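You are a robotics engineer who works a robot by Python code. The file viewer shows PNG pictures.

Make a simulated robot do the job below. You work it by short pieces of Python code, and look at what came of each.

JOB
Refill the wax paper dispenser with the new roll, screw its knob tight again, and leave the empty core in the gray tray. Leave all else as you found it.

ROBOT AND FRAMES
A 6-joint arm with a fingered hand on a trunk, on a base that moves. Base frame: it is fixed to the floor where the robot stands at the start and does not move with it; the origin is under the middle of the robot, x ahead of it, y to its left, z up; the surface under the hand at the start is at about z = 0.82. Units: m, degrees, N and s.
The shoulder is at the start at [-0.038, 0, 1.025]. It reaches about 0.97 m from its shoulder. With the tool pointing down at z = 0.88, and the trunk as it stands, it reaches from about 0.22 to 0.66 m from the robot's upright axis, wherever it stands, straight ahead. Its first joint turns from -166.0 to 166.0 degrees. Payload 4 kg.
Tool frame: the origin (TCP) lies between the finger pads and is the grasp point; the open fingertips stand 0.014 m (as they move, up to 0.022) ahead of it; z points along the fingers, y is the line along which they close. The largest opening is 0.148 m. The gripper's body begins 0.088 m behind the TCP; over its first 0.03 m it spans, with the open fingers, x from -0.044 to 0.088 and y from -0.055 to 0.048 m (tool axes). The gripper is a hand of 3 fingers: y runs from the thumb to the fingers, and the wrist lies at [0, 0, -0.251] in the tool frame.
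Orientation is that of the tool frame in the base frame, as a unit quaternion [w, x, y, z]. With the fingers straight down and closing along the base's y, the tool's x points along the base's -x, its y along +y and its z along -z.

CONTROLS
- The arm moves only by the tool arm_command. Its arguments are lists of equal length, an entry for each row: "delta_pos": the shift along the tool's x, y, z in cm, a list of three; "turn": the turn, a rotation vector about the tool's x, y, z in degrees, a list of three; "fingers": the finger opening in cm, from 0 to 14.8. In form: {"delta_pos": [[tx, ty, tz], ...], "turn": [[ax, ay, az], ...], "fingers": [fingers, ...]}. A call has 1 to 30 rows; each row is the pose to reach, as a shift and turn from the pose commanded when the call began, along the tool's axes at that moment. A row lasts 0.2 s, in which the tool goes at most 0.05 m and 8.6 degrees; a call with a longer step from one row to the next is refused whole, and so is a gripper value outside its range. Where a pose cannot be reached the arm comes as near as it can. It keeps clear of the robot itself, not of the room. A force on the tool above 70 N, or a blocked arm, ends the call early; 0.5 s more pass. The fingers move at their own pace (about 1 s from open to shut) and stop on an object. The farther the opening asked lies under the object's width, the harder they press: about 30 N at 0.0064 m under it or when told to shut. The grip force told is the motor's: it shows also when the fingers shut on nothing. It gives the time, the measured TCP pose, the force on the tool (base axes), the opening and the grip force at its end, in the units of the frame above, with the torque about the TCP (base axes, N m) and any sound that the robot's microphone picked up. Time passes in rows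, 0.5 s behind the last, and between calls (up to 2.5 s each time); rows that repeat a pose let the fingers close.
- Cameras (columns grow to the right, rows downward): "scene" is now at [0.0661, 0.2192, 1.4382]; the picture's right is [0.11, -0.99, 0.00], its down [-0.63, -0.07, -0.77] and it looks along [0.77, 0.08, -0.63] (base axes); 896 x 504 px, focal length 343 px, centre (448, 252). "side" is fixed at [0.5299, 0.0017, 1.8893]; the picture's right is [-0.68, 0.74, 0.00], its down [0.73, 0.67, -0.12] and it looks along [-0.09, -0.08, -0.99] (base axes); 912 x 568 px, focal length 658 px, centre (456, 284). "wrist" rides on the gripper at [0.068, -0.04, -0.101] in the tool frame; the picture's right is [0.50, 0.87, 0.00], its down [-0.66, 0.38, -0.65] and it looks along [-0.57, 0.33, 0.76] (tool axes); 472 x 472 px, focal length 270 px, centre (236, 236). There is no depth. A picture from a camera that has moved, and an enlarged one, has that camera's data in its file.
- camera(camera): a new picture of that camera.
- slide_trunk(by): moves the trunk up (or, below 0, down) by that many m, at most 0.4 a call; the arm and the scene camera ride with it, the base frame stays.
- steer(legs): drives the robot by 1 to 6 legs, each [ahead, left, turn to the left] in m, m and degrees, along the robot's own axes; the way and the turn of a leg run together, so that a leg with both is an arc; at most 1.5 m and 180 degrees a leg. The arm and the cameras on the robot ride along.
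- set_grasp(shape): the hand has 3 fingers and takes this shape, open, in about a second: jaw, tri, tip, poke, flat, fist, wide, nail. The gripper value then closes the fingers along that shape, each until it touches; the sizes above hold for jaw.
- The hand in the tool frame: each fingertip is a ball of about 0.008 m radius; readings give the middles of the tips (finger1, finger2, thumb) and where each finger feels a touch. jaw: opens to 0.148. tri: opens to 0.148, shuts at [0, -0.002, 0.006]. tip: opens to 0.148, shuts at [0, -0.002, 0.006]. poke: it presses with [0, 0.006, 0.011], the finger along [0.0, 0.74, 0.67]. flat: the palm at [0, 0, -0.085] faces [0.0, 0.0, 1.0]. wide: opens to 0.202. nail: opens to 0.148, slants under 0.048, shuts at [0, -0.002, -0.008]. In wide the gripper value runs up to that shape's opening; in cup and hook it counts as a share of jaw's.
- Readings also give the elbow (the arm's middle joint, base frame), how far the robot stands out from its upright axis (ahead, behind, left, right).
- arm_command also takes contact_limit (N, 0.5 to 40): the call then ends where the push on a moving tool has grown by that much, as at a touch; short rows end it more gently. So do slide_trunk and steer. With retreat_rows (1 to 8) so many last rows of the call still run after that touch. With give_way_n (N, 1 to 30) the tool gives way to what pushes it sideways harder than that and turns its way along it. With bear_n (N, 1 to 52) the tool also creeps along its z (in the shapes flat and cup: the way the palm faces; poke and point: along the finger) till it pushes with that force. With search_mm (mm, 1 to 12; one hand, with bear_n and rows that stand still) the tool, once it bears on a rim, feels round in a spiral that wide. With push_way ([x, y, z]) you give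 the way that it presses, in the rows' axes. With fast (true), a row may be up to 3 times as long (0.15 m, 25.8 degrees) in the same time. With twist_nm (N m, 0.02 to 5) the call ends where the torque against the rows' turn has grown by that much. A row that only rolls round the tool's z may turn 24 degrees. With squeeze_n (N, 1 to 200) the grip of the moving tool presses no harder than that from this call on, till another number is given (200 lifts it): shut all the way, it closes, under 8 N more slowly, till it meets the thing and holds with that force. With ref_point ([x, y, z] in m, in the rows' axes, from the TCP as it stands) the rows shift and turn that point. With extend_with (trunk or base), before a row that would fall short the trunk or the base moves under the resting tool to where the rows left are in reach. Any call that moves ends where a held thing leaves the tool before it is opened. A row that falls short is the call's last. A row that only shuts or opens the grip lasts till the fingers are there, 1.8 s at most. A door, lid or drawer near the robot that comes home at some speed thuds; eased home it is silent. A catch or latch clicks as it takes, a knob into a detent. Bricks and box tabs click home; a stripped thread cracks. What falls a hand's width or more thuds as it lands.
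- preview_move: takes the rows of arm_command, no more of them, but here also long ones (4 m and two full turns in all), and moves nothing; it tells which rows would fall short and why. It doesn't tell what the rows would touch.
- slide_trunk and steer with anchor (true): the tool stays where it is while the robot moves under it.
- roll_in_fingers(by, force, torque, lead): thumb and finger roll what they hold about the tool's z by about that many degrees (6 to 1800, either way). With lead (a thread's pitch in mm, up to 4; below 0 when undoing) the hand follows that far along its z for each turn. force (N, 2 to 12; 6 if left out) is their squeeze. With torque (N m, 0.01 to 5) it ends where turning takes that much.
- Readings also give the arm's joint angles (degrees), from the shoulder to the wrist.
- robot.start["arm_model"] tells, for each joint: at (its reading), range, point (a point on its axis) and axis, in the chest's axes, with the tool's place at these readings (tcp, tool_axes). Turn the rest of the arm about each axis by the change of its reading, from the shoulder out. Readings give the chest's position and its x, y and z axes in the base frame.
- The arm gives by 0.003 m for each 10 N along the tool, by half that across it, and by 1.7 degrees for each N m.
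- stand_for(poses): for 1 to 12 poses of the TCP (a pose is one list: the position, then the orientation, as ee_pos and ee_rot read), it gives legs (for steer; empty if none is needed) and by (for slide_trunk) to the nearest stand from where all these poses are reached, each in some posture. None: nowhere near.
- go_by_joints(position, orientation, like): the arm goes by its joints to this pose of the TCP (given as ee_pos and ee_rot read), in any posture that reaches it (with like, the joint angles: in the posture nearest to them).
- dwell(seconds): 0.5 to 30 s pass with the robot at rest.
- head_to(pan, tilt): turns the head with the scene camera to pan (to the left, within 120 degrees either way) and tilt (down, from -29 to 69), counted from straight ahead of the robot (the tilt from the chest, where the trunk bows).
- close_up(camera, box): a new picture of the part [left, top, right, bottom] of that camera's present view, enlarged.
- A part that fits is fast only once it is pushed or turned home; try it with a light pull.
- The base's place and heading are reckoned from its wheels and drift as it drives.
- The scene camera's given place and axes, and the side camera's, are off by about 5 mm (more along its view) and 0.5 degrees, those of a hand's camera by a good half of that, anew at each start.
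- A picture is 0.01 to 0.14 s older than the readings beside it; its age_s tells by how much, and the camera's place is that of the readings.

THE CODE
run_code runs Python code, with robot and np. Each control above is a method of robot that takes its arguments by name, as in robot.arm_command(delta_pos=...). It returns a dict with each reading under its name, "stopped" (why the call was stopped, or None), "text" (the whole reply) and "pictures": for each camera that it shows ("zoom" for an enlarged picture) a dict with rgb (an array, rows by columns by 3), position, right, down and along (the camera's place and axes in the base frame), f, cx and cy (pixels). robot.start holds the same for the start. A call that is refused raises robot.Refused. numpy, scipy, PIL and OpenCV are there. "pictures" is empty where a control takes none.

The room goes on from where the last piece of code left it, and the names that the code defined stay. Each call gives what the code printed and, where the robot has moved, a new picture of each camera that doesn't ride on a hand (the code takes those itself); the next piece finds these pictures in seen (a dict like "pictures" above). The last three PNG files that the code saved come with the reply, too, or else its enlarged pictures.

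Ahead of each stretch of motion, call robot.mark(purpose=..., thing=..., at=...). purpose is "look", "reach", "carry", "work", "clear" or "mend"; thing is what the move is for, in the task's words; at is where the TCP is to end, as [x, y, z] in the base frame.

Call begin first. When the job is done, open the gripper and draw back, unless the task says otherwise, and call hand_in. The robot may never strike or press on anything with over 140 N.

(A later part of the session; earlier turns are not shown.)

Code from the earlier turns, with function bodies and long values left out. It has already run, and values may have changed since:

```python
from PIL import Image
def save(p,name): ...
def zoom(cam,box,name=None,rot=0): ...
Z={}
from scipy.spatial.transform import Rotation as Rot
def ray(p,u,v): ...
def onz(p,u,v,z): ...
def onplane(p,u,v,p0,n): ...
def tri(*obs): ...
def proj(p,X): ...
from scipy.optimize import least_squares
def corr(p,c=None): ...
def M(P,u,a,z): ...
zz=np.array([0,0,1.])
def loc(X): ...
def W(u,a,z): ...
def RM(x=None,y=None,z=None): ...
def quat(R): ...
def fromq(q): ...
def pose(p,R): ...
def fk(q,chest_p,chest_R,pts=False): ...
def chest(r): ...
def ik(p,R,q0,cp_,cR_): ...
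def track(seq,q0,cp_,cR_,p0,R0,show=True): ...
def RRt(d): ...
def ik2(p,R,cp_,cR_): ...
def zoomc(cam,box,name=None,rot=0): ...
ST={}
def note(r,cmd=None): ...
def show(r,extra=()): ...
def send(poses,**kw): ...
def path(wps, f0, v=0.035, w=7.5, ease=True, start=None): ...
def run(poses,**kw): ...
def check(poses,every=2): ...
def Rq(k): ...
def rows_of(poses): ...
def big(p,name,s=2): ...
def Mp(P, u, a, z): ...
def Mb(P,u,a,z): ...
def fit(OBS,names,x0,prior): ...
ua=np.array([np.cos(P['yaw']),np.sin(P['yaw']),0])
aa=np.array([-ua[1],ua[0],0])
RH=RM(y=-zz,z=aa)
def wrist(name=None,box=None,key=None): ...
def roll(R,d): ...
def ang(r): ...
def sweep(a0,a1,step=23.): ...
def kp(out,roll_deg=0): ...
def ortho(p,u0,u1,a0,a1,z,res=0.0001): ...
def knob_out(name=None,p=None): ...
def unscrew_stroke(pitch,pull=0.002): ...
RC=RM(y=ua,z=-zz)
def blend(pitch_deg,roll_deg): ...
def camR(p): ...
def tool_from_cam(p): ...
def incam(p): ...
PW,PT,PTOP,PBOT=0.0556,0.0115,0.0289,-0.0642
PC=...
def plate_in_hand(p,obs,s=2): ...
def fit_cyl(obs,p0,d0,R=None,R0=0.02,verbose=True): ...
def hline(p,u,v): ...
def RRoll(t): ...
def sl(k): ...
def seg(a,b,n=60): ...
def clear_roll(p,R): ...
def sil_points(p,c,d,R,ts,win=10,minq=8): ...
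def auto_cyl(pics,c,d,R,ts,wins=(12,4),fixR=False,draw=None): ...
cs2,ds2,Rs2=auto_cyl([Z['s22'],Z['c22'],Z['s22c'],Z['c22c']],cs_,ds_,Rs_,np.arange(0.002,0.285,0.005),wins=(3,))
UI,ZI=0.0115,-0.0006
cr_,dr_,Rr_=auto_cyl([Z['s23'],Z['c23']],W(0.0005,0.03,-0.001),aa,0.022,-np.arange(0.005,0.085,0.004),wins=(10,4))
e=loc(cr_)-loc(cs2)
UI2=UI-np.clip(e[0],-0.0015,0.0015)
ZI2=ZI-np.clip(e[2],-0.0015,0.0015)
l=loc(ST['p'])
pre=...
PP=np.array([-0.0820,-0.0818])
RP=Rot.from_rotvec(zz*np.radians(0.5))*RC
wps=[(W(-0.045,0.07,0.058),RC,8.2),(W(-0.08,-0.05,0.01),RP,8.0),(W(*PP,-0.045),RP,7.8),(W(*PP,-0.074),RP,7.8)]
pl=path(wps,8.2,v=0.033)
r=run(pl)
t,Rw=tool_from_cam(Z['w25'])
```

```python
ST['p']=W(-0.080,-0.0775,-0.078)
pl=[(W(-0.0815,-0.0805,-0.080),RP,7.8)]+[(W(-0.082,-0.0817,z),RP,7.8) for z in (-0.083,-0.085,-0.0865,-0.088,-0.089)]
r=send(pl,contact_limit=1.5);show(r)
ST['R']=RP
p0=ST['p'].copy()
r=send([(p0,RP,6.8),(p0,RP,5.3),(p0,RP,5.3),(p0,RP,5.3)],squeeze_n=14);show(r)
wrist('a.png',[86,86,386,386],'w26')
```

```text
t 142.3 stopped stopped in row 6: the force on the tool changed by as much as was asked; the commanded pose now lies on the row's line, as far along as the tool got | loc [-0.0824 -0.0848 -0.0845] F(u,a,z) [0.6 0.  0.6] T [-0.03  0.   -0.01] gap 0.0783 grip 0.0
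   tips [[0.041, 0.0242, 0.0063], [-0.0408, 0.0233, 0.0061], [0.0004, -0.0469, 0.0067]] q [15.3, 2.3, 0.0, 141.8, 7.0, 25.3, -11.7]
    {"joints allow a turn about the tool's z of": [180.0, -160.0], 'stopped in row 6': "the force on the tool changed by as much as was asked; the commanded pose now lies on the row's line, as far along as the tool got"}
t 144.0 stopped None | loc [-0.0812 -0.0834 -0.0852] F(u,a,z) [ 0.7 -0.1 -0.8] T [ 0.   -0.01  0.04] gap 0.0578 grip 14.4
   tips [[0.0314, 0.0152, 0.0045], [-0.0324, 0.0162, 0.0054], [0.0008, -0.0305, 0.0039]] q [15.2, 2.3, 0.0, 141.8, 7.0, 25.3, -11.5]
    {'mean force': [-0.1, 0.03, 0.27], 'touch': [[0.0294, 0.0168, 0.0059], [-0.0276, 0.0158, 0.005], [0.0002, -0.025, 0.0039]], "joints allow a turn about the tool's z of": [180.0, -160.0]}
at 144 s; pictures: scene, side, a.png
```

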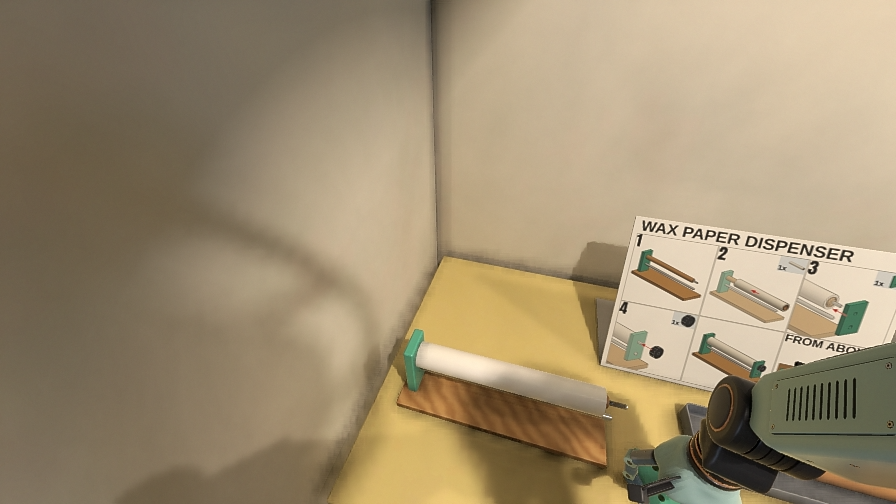

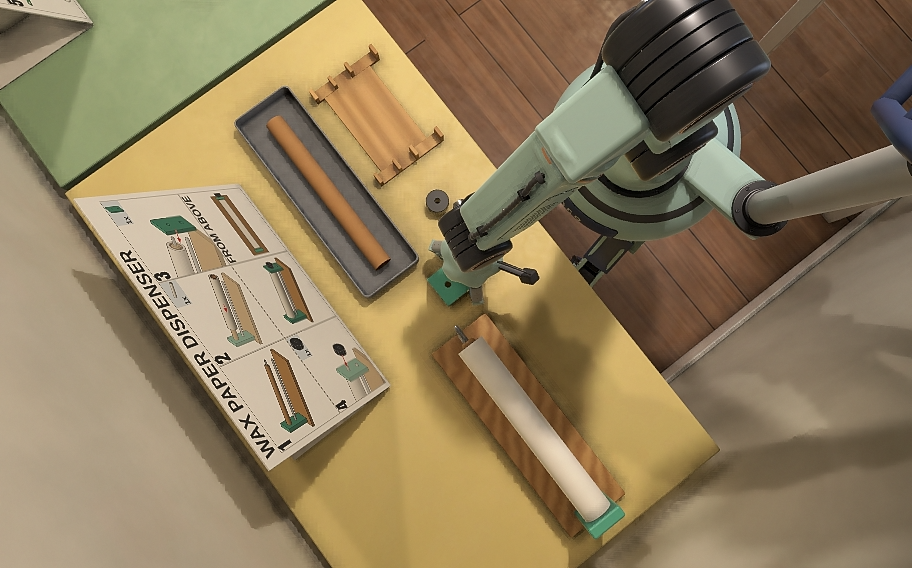

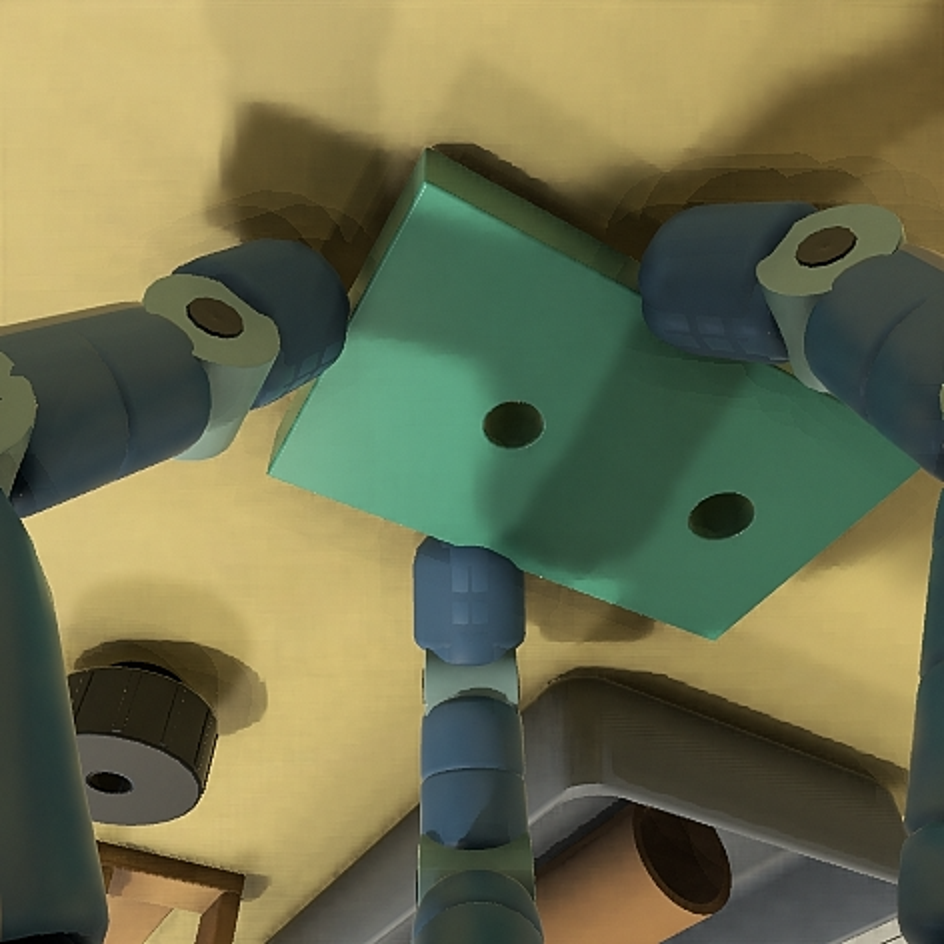

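```python
x26=plate_in_hand(Z['w26'],dict(TNo=(267,473),TFo=(424,182),TFi=(428,147),BNo=(715,641),H1=(513,424),H2=(721,516)))
PI=W(-0.0005,-0.038,0.0035)
robot.mark(purpose='carry',thing='end plate',at=[float(v) for v in PI])
ST['p']=W(-0.082,-0.0835,-0.085);l=loc(ST['p'])
pre=[(W(l[0],l[1],-0.081),RP,5.3),(W(l[0],l[1],-0.071),RP,5.3)]
wps=[(W(-0.078,-0.085,-0.033),blend(82,-82),5.3),(W(-0.05,-0.088,0.003),blend(50,-48),5.3),(W(-0.008,-0.064,0.005),blend(12,-8),5.3),(PI,RH,5.3)]
pl=pre+path(wps,5.3,v=0.025,w=7,start=pre[-1][:2])
r=run(pl);show(r);print(ang(r))
wrist('a.png',[86,86,386,386],'w27')
Z['s27']=zoomc('side',[390,265,530,365],'b.png')
Z['c27']=zoomc('scene',[580,370,700,460],'c.png')
```

```text
plate in hand [-0.0008  0.0032  0.0017] [ 1.0554  1.7342 -0.6147] res [ 0.4  0.3  0.5  0.4  0.1 -0.8  0.6 -0.1 -1.3  0.2 -0.4  0. ]
t 148.9 stopped None | loc [-0.0007 -0.0378  0.005 ] F(u,a,z) [0.3 0.6 0.3] T [ 0.03  0.05 -0.02] gap 0.0562 grip 13.9
   tips [[0.0318, 0.0161, 0.0054], [-0.0324, 0.0162, 0.0054], [-0.0006, -0.0292, 0.0035]] q [39.7, 40.6, 0.0, 113.6, 63.6, 104.3, 12.0]
    {'touch': [[0.0295, 0.0159, 0.0053], [-0.0271, 0.016, 0.0049], [0.0002, -0.0245, 0.0041]], "joints allow a turn about the tool's z of": [160.0, -180.0]}
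[ 0.1028 -0.3108 -0.2346]
at 149 s; pictures: scene, side, a.png, b.png, c.png
```

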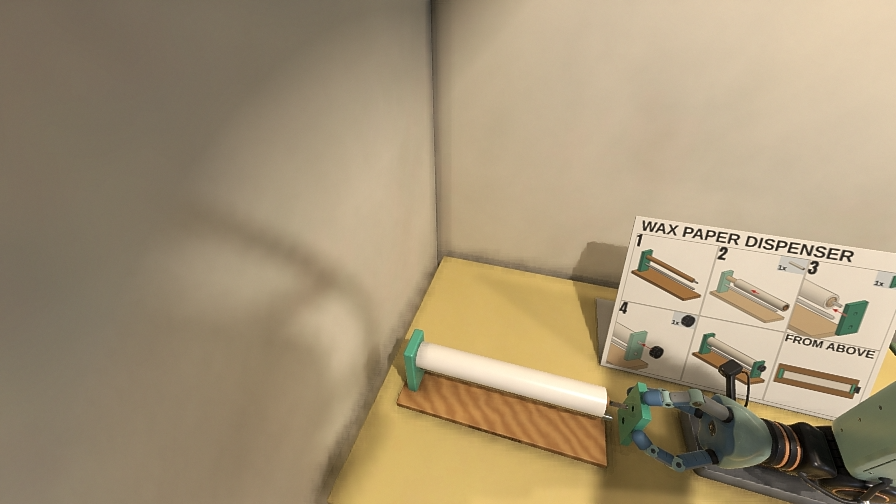

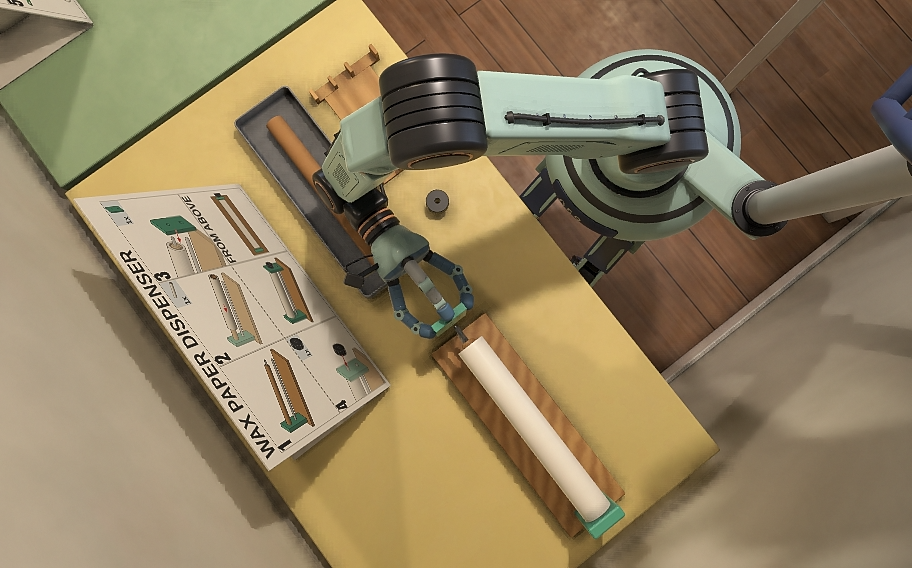

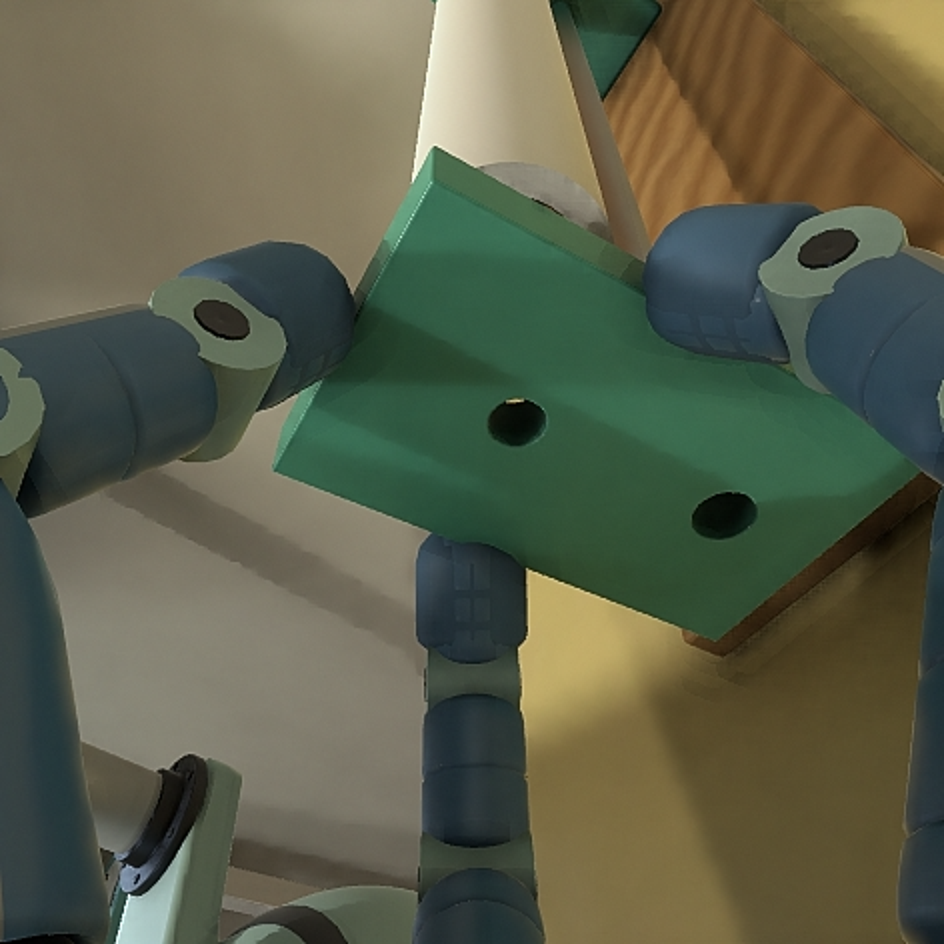

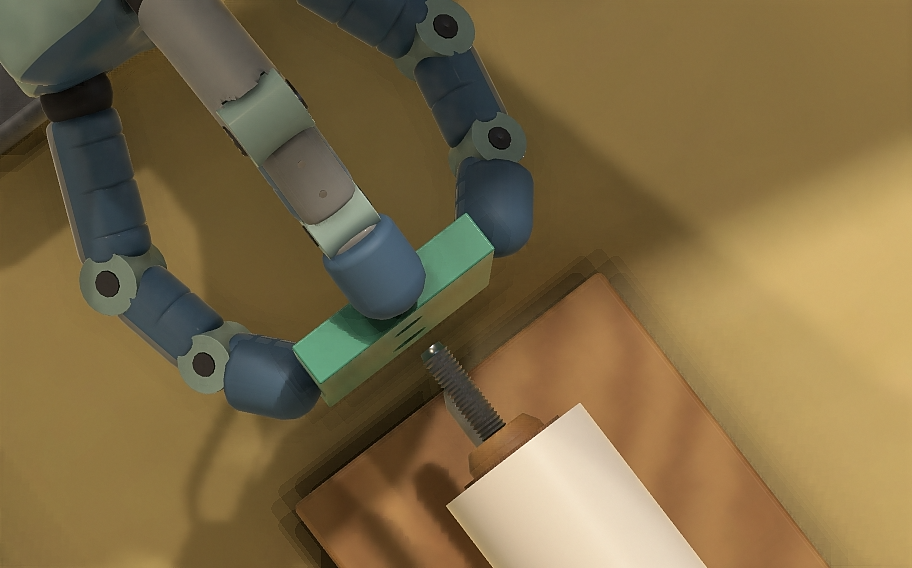

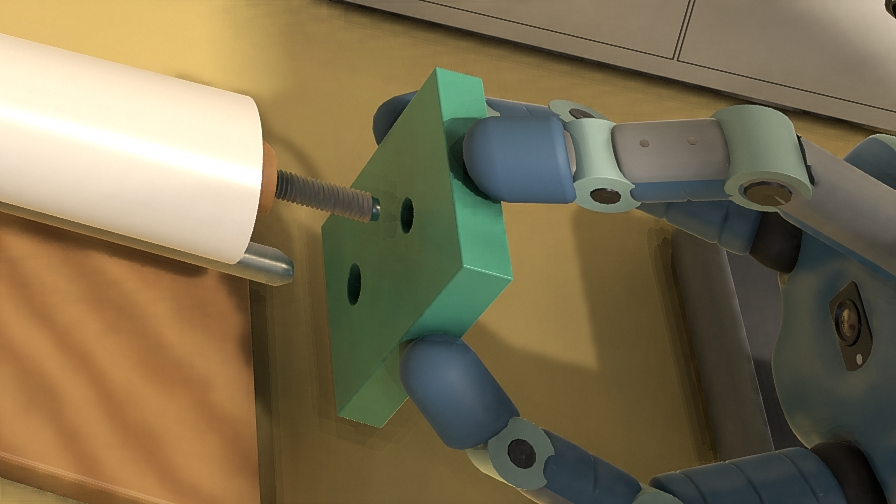

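```python
PC['H1i']=(0,0,PT);PC['H2i']=(0,0.0418,PT)
def plate_world(obs):
    O_=[(corr(p),d) for p,d in obs]
    def res(x):
        R=RH*Rot.from_rotvec(x[3:]);c=W(*x[:3])
        return np.concatenate([proj(p,c+R.apply(PC[k]))-np.array(v) for p,d in O_ for k,v in d.items()])
    so=least_squares(res,np.zeros(6),x_scale=0.001,loss='soft_l1')
    R=RH*Rot.from_rotvec(so.x[3:]);c=W(*so.x[:3])
    print('H1i',loc(c+R.apply(PC['H1i'])),'H2i',loc(c+R.apply(PC['H2i'])),'rot',np.round(np.degrees(so.x[3:]),2),'res',np.round(so.fun,1));return so.x
xr=plate_world([(Z['s2_knob'],dict(TNi=(638.5,416),TNo=(615,384),TFi=(489,535),TFo=(462.5,501))),(Z['c2_knob'],dict(TNi=(186,161),TNo=(221,169),TFi=(175,23.5),TFo=(207,31),BNo=(143,286),BNi=(114,278)))])
xr2=plate_world([(Z['s3'],dict(TNi=(564.5,342),TNo=(532,301),TFi=(373,494),TFo=(338,451))),(Z['c10'],dict(TFi=(360,80),TFo=(399,90),TNi=(373,251),TNo=(416,261),BNi=(283,397),BNo=(321,406)))])
xn=plate_world([(Z['s27'],dict(TNo=(468,213),TNi=(495,249),TFi=(320,384),TFo=(292,346),H1i=(406,326),H2i=(410,341))),(Z['c27'],dict(TFi=(436,67),TFo=(483,78),TNi=(463,266),TNo=(512,279),BNi=(338,415),BNo=(381,428),BFi=(321,229),H1i=(407,215.5),H2i=(354.5,284)))])
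print('stud tip',loc(tri((corr(Z['s27']),430,347),(corr(Z['c27']),377,210))[0]))
print('H1',loc(tri((corr(Z['s27']),406,326),(corr(Z['c27']),407,215.5))[0]),'H2',loc(tri((corr(Z['s27']),410,341),(corr(Z['c27']),354.5,284))[0]))
print('rod tip',loc(onplane(corr(Z['c27']),290,270,W(0.0003,0,0),ua)),loc(onplane(corr(Z['c22']),364,291,W(0.0003,0,0),ua)))
Image.fromarray(np.clip(ortho(Z['s27'],-0.035,0.035,-0.05,0.03,0.0)*1.6,0,255).astype(np.uint8)).save('b.png')
```

```text
H1i [ 0.0007  0.0116 -0.0001] H2i [-0.      0.0118 -0.0419] rot [ 0.18 -0.1   1.  ] res [ 0.7 -0.3 -0.1  0.3 -1.5 -1.6  0.7  0.8  0.5 -1.4  0.1 -0.2 -0.4  1.1 -0.6  1.5  1.1 -0.1 -0.6 -0.9]
H1i [0.0008 0.0115 0.0003] H2i [ 0.0003  0.0115 -0.0415] rot [-0.05 -0.07  0.67] res [-0.4 -0.4  1.   0.5 -3.  -2.   1.   0.5 -1.2  0.5 -0.4  0.3  0.2 -1.2  0.5  0.3 -0.1 -1.6  0.2  0.4]
H1i [ 0.0011 -0.0244  0.0004] H2i [ 0.0015 -0.0236 -0.0414] rot [ 1.12 -0.09 -0.62] res [-1.3  0.3 -0.5  0.   0.2 -0.8  0.5  1.1  2.5 -0.5 -0.2 -2.8 -0.1  1.3 -1.7  2.  -0.2 -0.8  0.2 -0.2 -1.2  0.1 -0.8 -0.1  0.5 -1.1  1.7 -0.7  0.9
 -0.2]
stud tip [ 0.0001 -0.0164  0.0002]
H1 [ 0.0017 -0.0247 -0.0012] H2 [ 0.0018 -0.0232 -0.0418]
rod tip [ 0.0003 -0.0059 -0.0413] [ 0.0003 -0.0059 -0.0422]
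at 149 s; pictures: b.png
```

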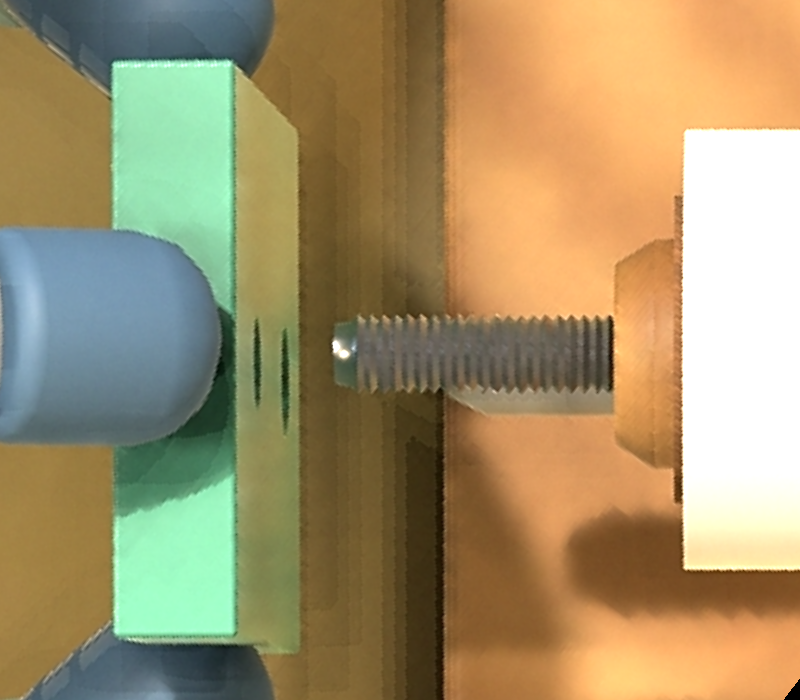

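```python
def plate_cmd(xn,target,rot=(0,-0.1,0.3)):
    Rn=RH*Rot.from_rotvec(xn[3:]);Hn=W(*xn[:3])+Rn.apply(PC['H1i'])
    dR=(RH*Rot.from_rotvec(np.radians(rot)))*Rn.inv()
    return W(*target)+dR.apply(ST['p']-Hn),dR*ST['R']
p1,R1=plate_cmd(xn,(0.0002,-0.0188,0.0002))
print(loc(p1),np.degrees((RH.inv()*R1).as_rotvec()))
robot.mark(purpose='work',thing='end plate: slide onto the stud and rod',at=[float(v) for v in p1+aa*0.0303])
r=send([((p1+ST['p'])/2,R1,5.3),(p1,R1,5.3)]);show(r)
Z['s28']=zoomc('side',[390,265,530,365],'a.png')
Z['c28']=zoomc('scene',[580,370,700,460],'c.png')
Image.fromarray(np.clip(ortho(Z['s28'],-0.035,0.035,-0.05,0.03,0.0)*1.6,0,255).astype(np.uint8)).save('b.png')
```

```text
[-0.0013 -0.0323  0.0036] [-1.1178 -0.0151  0.9167]
t 149.6 stopped None | loc [-0.0036 -0.0341  0.0034] F(u,a,z) [ 0.6  0.5 -0.1] T [-0.01 -0.    0.01] gap 0.0557 grip 13.4
   tips [[0.0318, 0.0161, 0.0054], [-0.0318, 0.0169, 0.0047], [-0.0006, -0.0292, 0.0035]] q [39.4, 39.6, 0.0, 114.8, 63.6, 103.0, 13.0]
    {'touch': [[0.0291, 0.0153, 0.0056], [-0.0279, 0.0174, 0.0045], [-0.0001, -0.0242, 0.0046]], "joints allow a turn about the tool's z of": [160.0, -180.0]}
at 150 s; pictures: scene, side, a.png, c.png, b.png
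```

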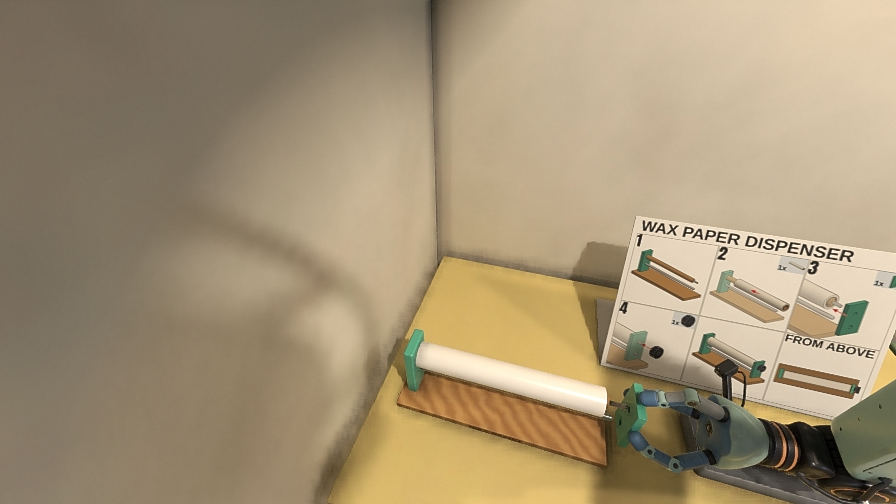

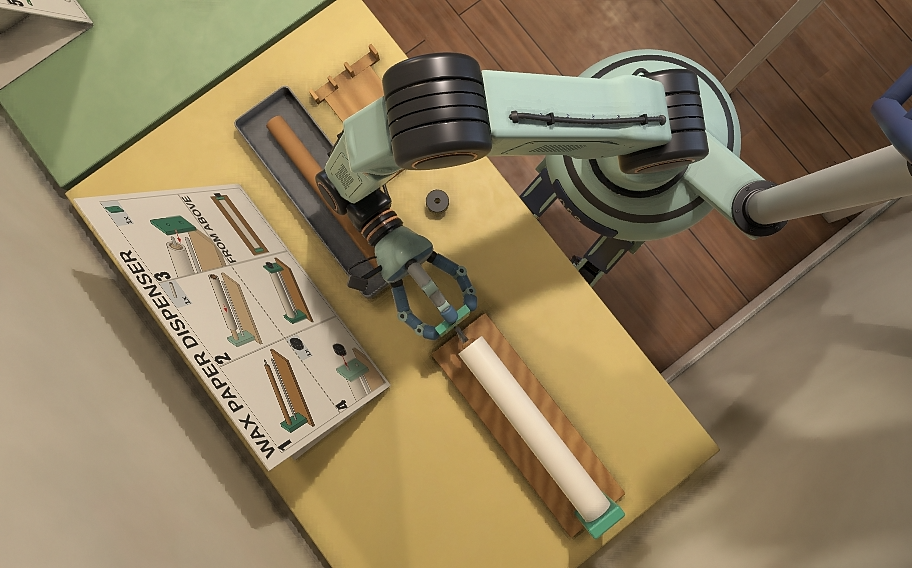

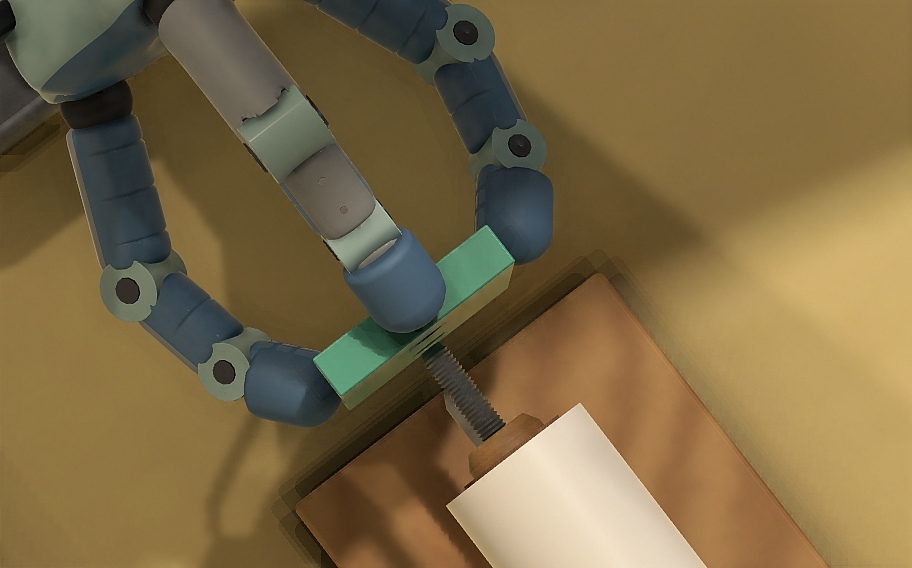

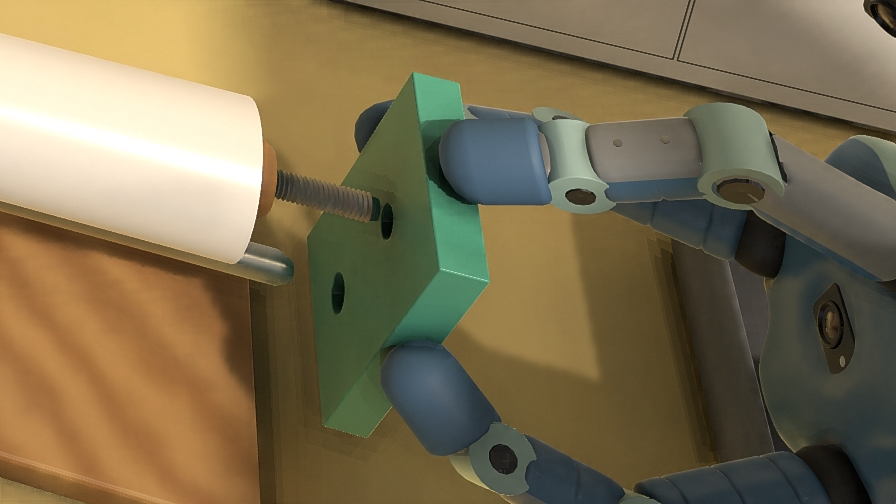

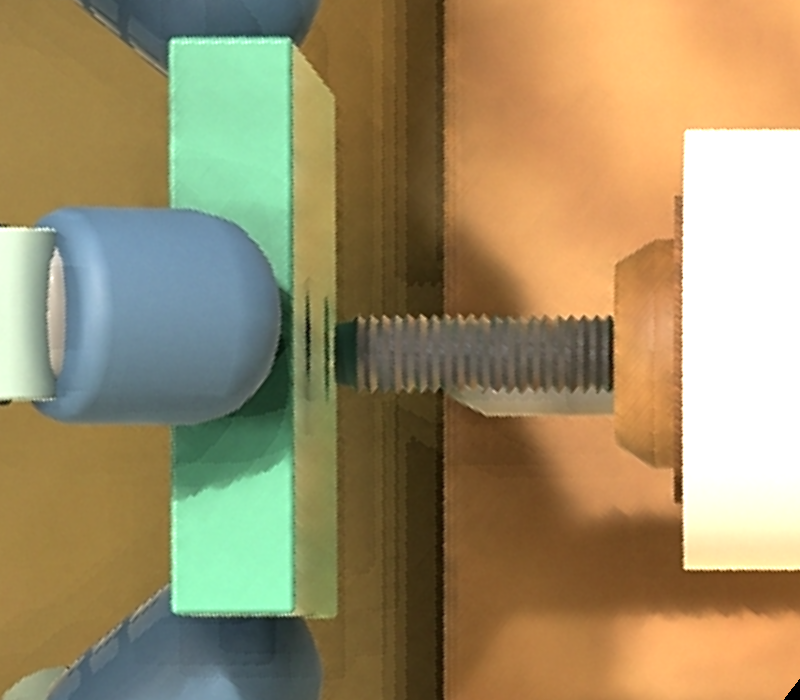

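```python
xn=plate_world([(Z['s28'],dict(TNo=(487,225),TNi=(515,262),TFi=(341,397),TFo=(313,359))),(Z['c28'],dict(TFi=(414,72),TFo=(460,83),TNi=(440,270),TNo=(489,282),BNi=(323,425),BNo=(368,438),BFi=(307,238),H1i=(387,221),H2i=(338,293)))])
p1,R1=plate_cmd(xn,(0.0004,-0.0176,0.0002))
print(loc(p1)-loc(ST['p']),np.degrees((RH.inv()*R1).as_rotvec()))
r=send([(p1,R1,5.3)]);show(r)
Z['s29']=zoomc('side',[390,265,530,365],'a.png')
Z['c29']=zoomc('scene',[580,370,700,460],'c.png')
Image.fromarray(np.clip(ortho(Z['s29'],-0.035,0.035,-0.05,0.03,0.0)*1.6,0,255).astype(np.uint8)).save('b.png')
```

```text
H1i [-0.0016 -0.0193 -0.0006] H2i [-0.0018 -0.0193 -0.0424] rot [ 0.1  -0.17  0.26] res [ 0.1  0.3 -0.1 -0.9 -0.  -1.3  0.2  0.6 -0.8  1.  -1.3  1.2 -0.2 -1.4  0.3 -0.2 -0.1  0.2 -1.5 -0.3  0.3  0.   1.8 -0.3  1.4 -0.5]
[0.002  0.0017 0.0008] [-1.2205  0.0544  0.9579]
t 150.3 stopped None | loc [-0.0005 -0.0321  0.0044] F(u,a,z) [-0.7 -0.1 -0.1] T [-0.05 -0.02  0.02] gap 0.0561 grip 14.1
   tips [[0.0318, 0.0169, 0.0046], [-0.0318, 0.0169, 0.0047], [-0.0006, -0.0292, 0.0035]] q [39.0, 39.4, 0.0, 114.6, 64.0, 103.0, 13.4]
    {'touch': [[0.0295, 0.0161, 0.0065], [-0.0268, 0.0172, 0.0054], [-0.0001, -0.0241, 0.0038]], "joints allow a turn about the tool's z of": [150.0, -180.0]}
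at 150 s; pictures: scene, side, a.png, c.png, b.png
```

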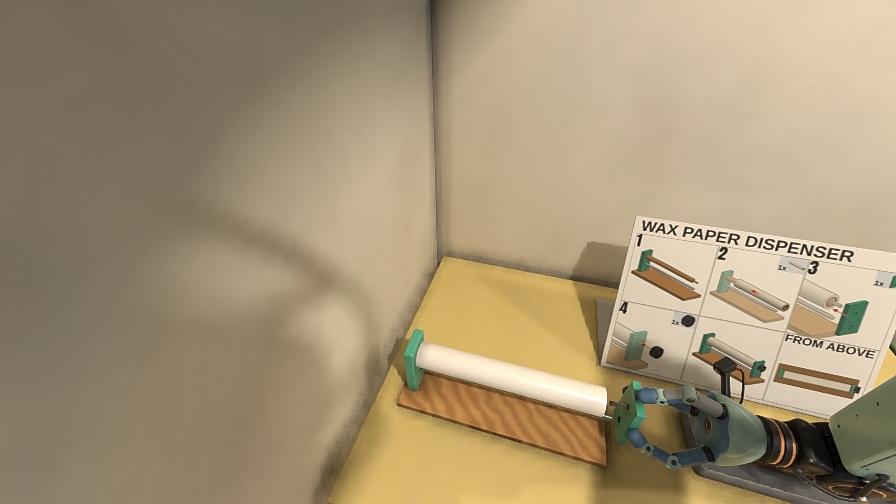

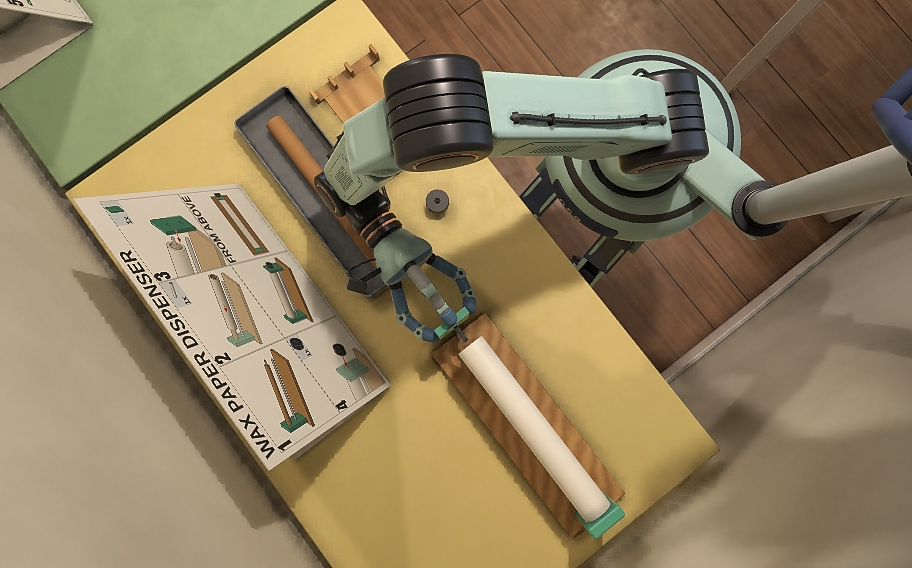

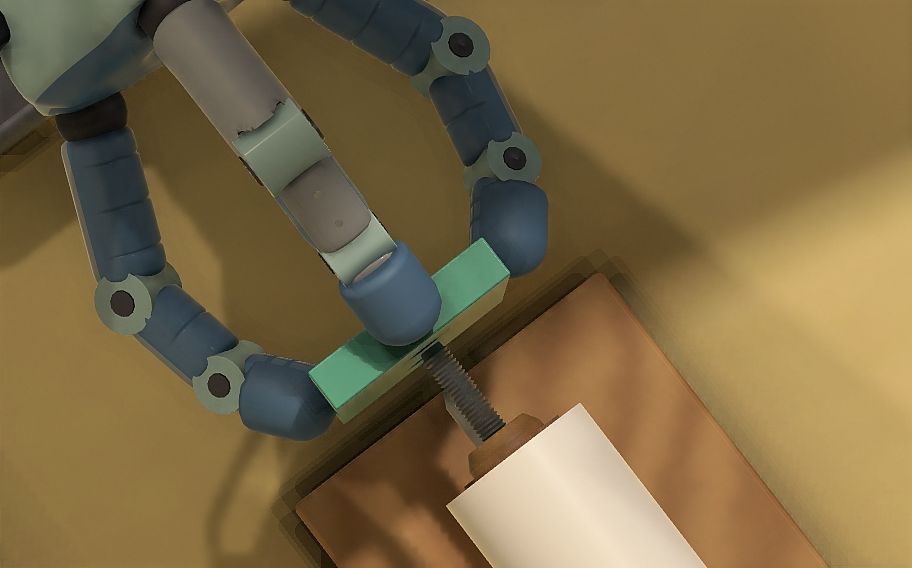

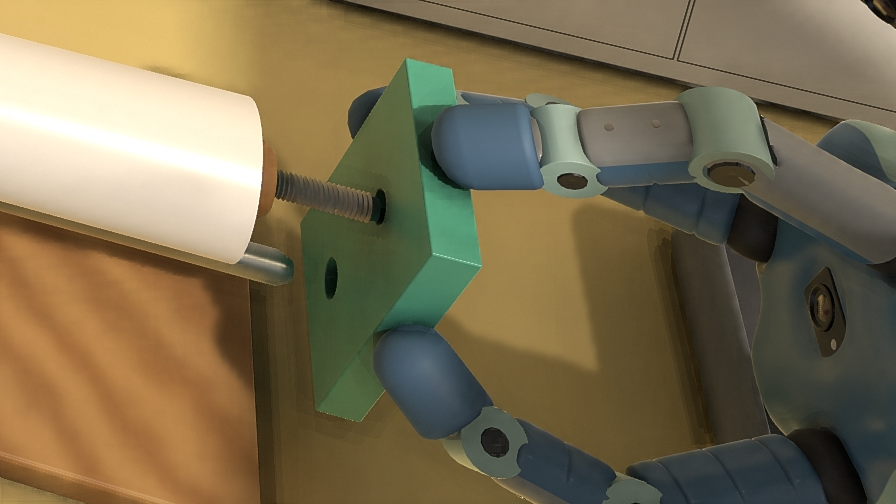

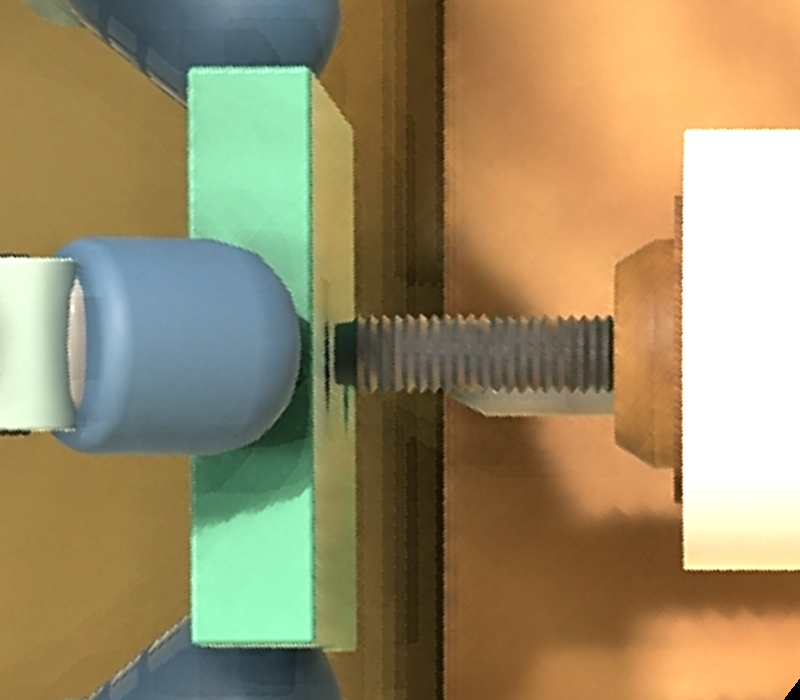

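```python
xn=plate_world([(Z['s29'],dict(TNo=(483,237),TNi=(511,274),TFi=(337,410),TFo=(308,372))),(Z['c29'],dict(TFi=(407,58),TFo=(453,69),TNi=(433,254),TNo=(482,267),BNi=(315,409),BNo=(360,422),BFi=(301,223),H1i=(379,206),H2i=(331,277)))])
p1,R1=plate_cmd(xn,(0.0009,-0.0165,0.0002));R1=ST['R']
print(loc(p1)-loc(ST['p']))
pl=[(p1+aa*d,R1,5.3) for d in (0,0.0015,0.003,0.005,0.0075,0.010,0.0125,0.015,0.0175,0.020,0.0225,0.025,0.027,0.0285,0.030,0.0315)]
r=send(pl,contact_limit=5);show(r)
Z['s30']=zoomc('side',[390,265,530,365],'a.png')
Z['c30']=zoomc('scene',[580,370,700,460],'c.png')
wrist('b.png',[86,86,386,386],'w30')
```

```text
H1i [ 0.0013 -0.0174  0.001 ] H2i [ 0.0013 -0.0172 -0.0408] rot [ 0.26 -0.26 -0.03] res [-0.1  0.1 -0.2 -1.1 -0.3 -2.   0.8 -0.1 -0.5  0.7 -1.2  0.8 -0.6 -0.9 -0.3 -0.8  0.5 -0.  -1.1 -0.7 -0.5  0.1  2.7 -0.3  1.3  0.1]
[-0.0004  0.0009 -0.0008]
t 151.7 stopped stopped in row 5: the force on the tool changed by as much as was asked; the commanded pose now lies on the row's line, as far along as the tool got | loc [ 0.0006 -0.0297  0.0037] F(u,a,z) [-0.5 -0.1 -1. ] T [-0.04  0.02 -0.03] gap 0.0577 grip 14.0
   tips [[0.0318, 0.0169, 0.0046], [-0.0318, 0.0169, 0.0047], [0.0, -0.03, 0.003]] q [38.8, 39.5, 0.0, 114.8, 64.2, 102.7, 13.1]
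    {'touch': [[0.0287, 0.0177, 0.0063], [-0.0271, 0.0168, 0.0056], [-0.0002, -0.0226, 0.0039]], "joints allow a turn about the tool's z of": [160.0, -180.0], 'stopped in row 5': "the force on the tool changed by as much as was asked; the commanded pose now lies on the row's line, as far along as the tool got"}
at 152 s; pictures: scene, side, a.png, c.png, b.png
```

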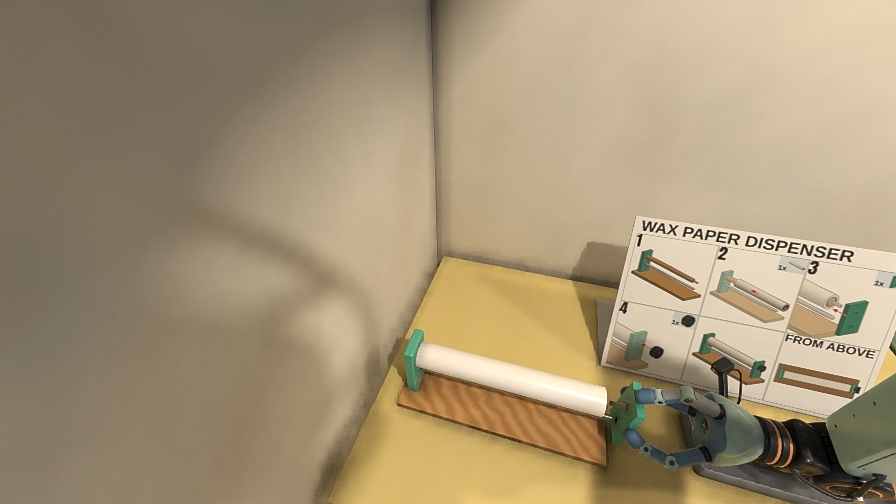

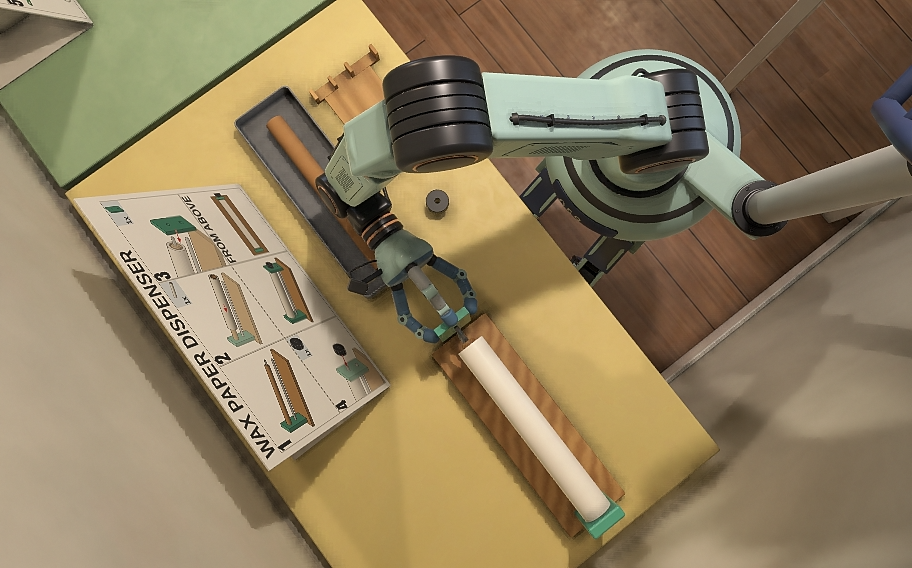

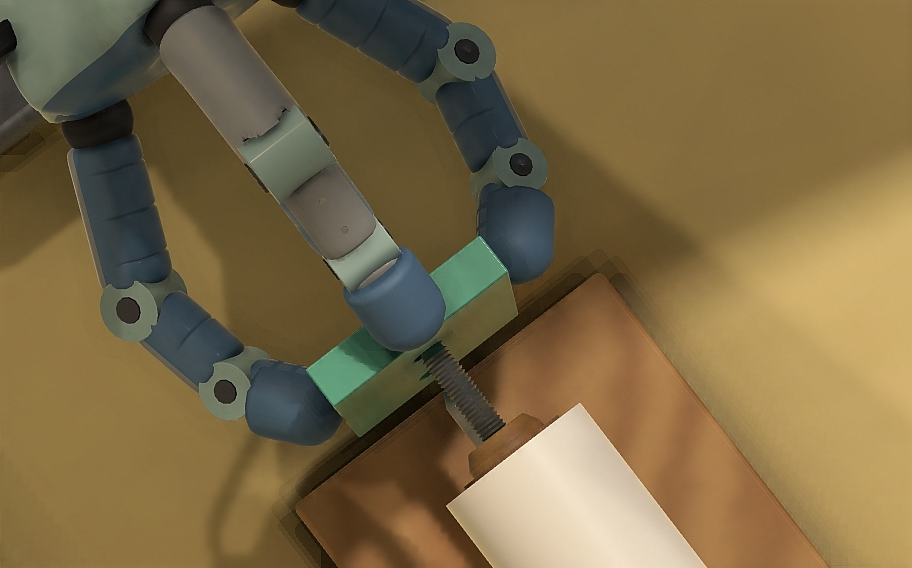

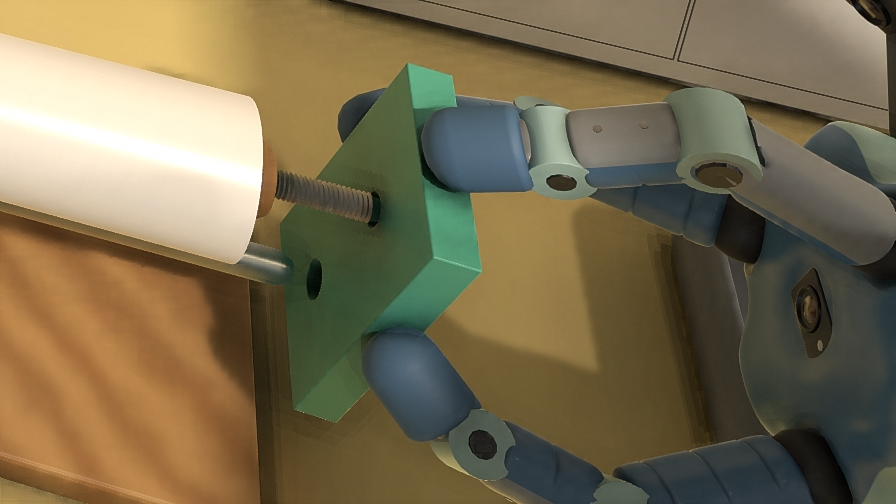

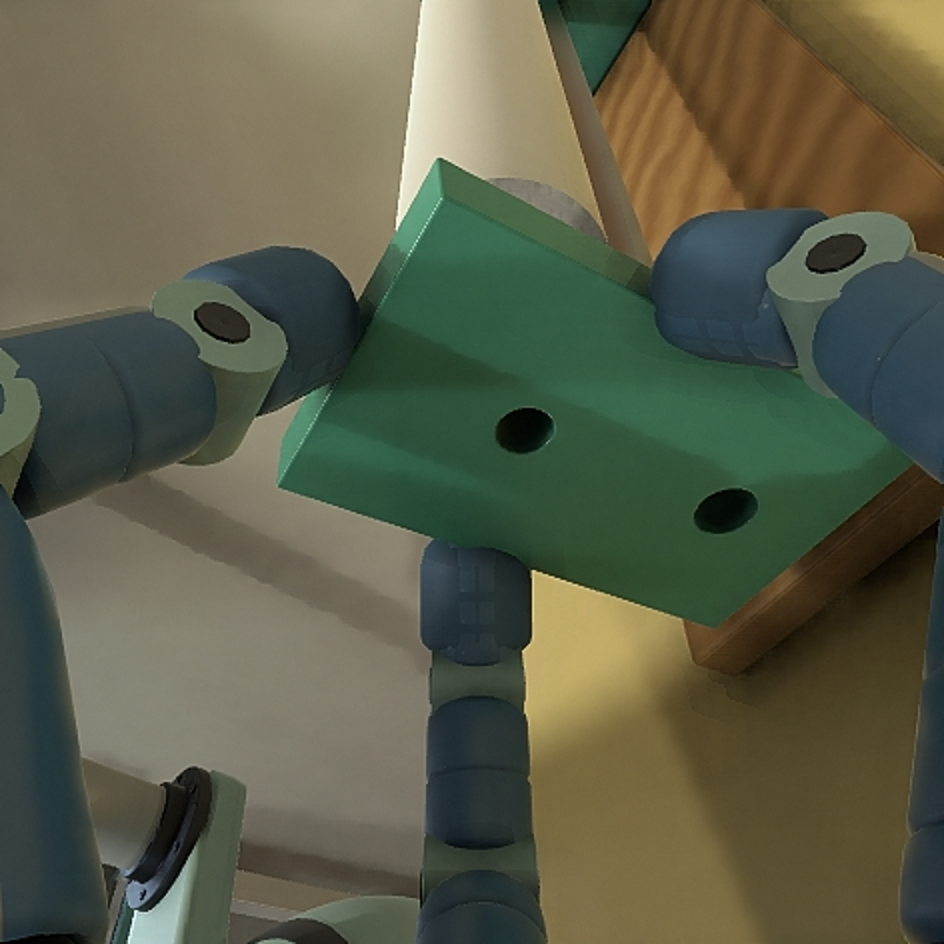

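```python
xn=plate_world([(Z['s30'],dict(TNo=(481,235),TNi=(509,271),TFi=(334,407),TFo=(306,370),BFi=(358,437),BNi=(519,314))),(Z['c30'],dict(TFi=(408,63),TFo=(453,74),TNi=(434,258),TNo=(482,271),BNi=(293,409),BNo=(336,422),BFi=(280,225),H1i=(374.5,209),H2i=(314,279)))])
x30=plate_in_hand(Z['w30'],dict(TNo=(277,487),TFo=(443,196),TFi=(440,157),BNo=(714,628),H1=(525,430),H2=(725,511)))
x27=plate_in_hand(Z['w27'],dict(TNo=(272,470),TFo=(433,182),TFi=(435,146),BNo=(717,640),H1=(517,423),H2=(724,515)))
Image.fromarray(np.clip(ortho(Z['s30'],-0.015,0.015,-0.03,0.0,0.0,res=0.00004)*2.2,0,255).astype(np.uint8)).save('b.png')
p=zoomc('scene',[612,393,642,420],'c.png');Z['c30z']=p
```

```text
H1i [ 0.0011 -0.0163 -0.0009] H2i [ 0.0006 -0.0132 -0.0426] rot [ 4.24 -0.09  0.61] res [-0.6  0.7 -0.8  0.1  0.1 -1.3  0.6 -0.2  2.3 -0.5 -0.1 -0.3 -0.4  0.8 -1.3  2.6 -0.2 -1.2 -0.3  0.5  0.3 -0.6 -0.5  0.  -0.2 -0.9  0.9 -0.3  1.9
 -0.7]
plate in hand [-0.0007  0.0053  0.0015] [ 5.1886  1.2359 -0.0013] res [ 0.   0.   0.7  0.5  0.1 -0.5  0.9  0.2 -1.3  0.2 -0.4 -0.3]
plate in hand [-0.0006  0.004   0.0022] [ 1.0502  1.9878 -0.3255] res [ 0.4  0.4  0.   0.1  0.4 -0.6  0.4 -0.2 -0.9  0.1 -0.4  0.3]
at 152 s; pictures: b.png, c.png
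```

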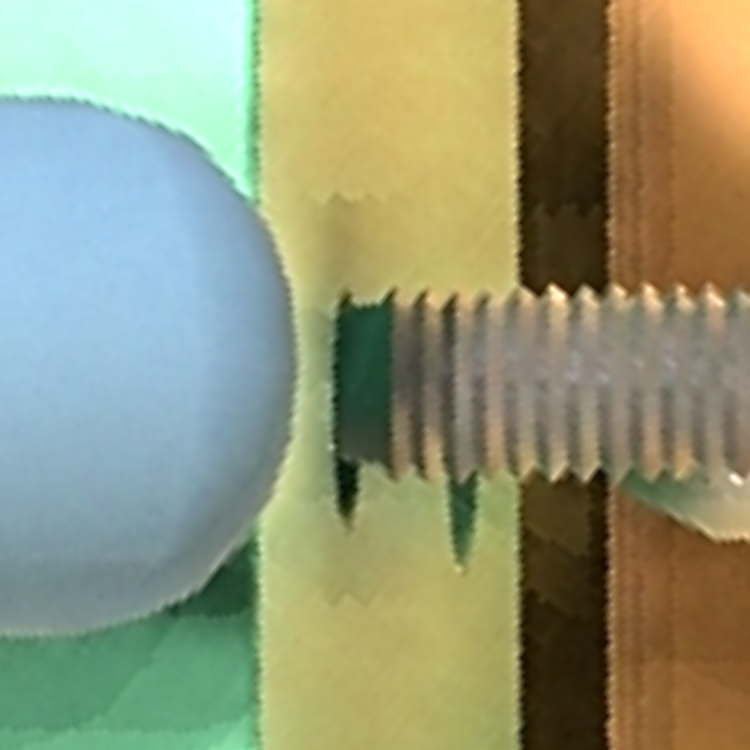

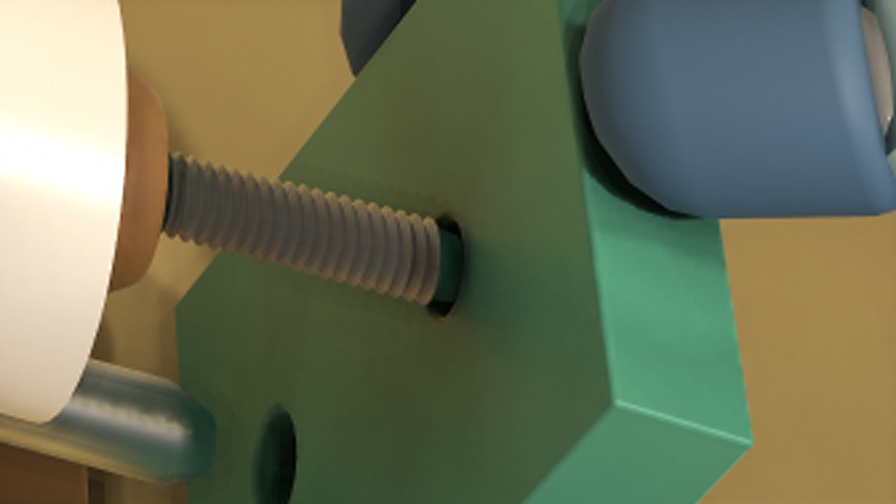

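```python
ST['R']=R1
robot.mark(purpose='mend',thing='end plate: square it up on the stud',at=[float(v) for v in ST['p']+zz*0.002])
p0,R0=ST['p'].copy(),ST['R']
p1,R1=plate_cmd(xn,(0.0002,-0.0160,0.0004),rot=(0.2,-0.1,0.4));print(loc(p1)-loc(p0),np.degrees((RH.inv()*R1).as_rotvec()))
pl=[(p0+(p1-p0)*k-aa*b,R0*Rot.from_rotvec((R0.inv()*R1).as_rotvec()*k),5.3) for k,b in ((0.25,0.0007),(0.5,0.001),(0.75,0.001),(0.92,0.0005),(1,0))]
r=send(pl,contact_limit=3);show(r)
def look_plate(tag):
    Z['s'+tag]=zoomc('side',[390,265,530,365],'a.png')
    Z['c'+tag]=zoomc('scene',[580,370,700,460],'c.png')
    Image.fromarray(np.clip(ortho(Z['s'+tag],-0.015,0.015,-0.03,0.0,0.0,res=0.00004)*2.2,0,255).astype(np.uint8)).save('b.png')
look_plate('31')
```

```text
[-0.0009  0.0007  0.0022] [-5.2559  0.0673  0.7371]
t 153.0 stopped None | loc [-0.0012 -0.029   0.007 ] F(u,a,z) [ 0.6  0.1 -0.9] T [ 0.   -0.01 -0.01] gap 0.0561 grip 13.4
   tips [[0.0318, 0.0169, 0.0046], [-0.0318, 0.0169, 0.0047], [-0.0003, -0.0298, 0.0042]] q [39.0, 36.6, 0.0, 115.8, 63.5, 99.9, 14.2]
    {'touch': [[0.0294, 0.0176, 0.0061], [-0.0271, 0.0165, 0.0047], [-0.0006, -0.0229, 0.0038]], "joints allow a turn about the tool's z of": [150.0, -180.0]}
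at 153 s; pictures: scene, side, a.png, c.png, b.png
```

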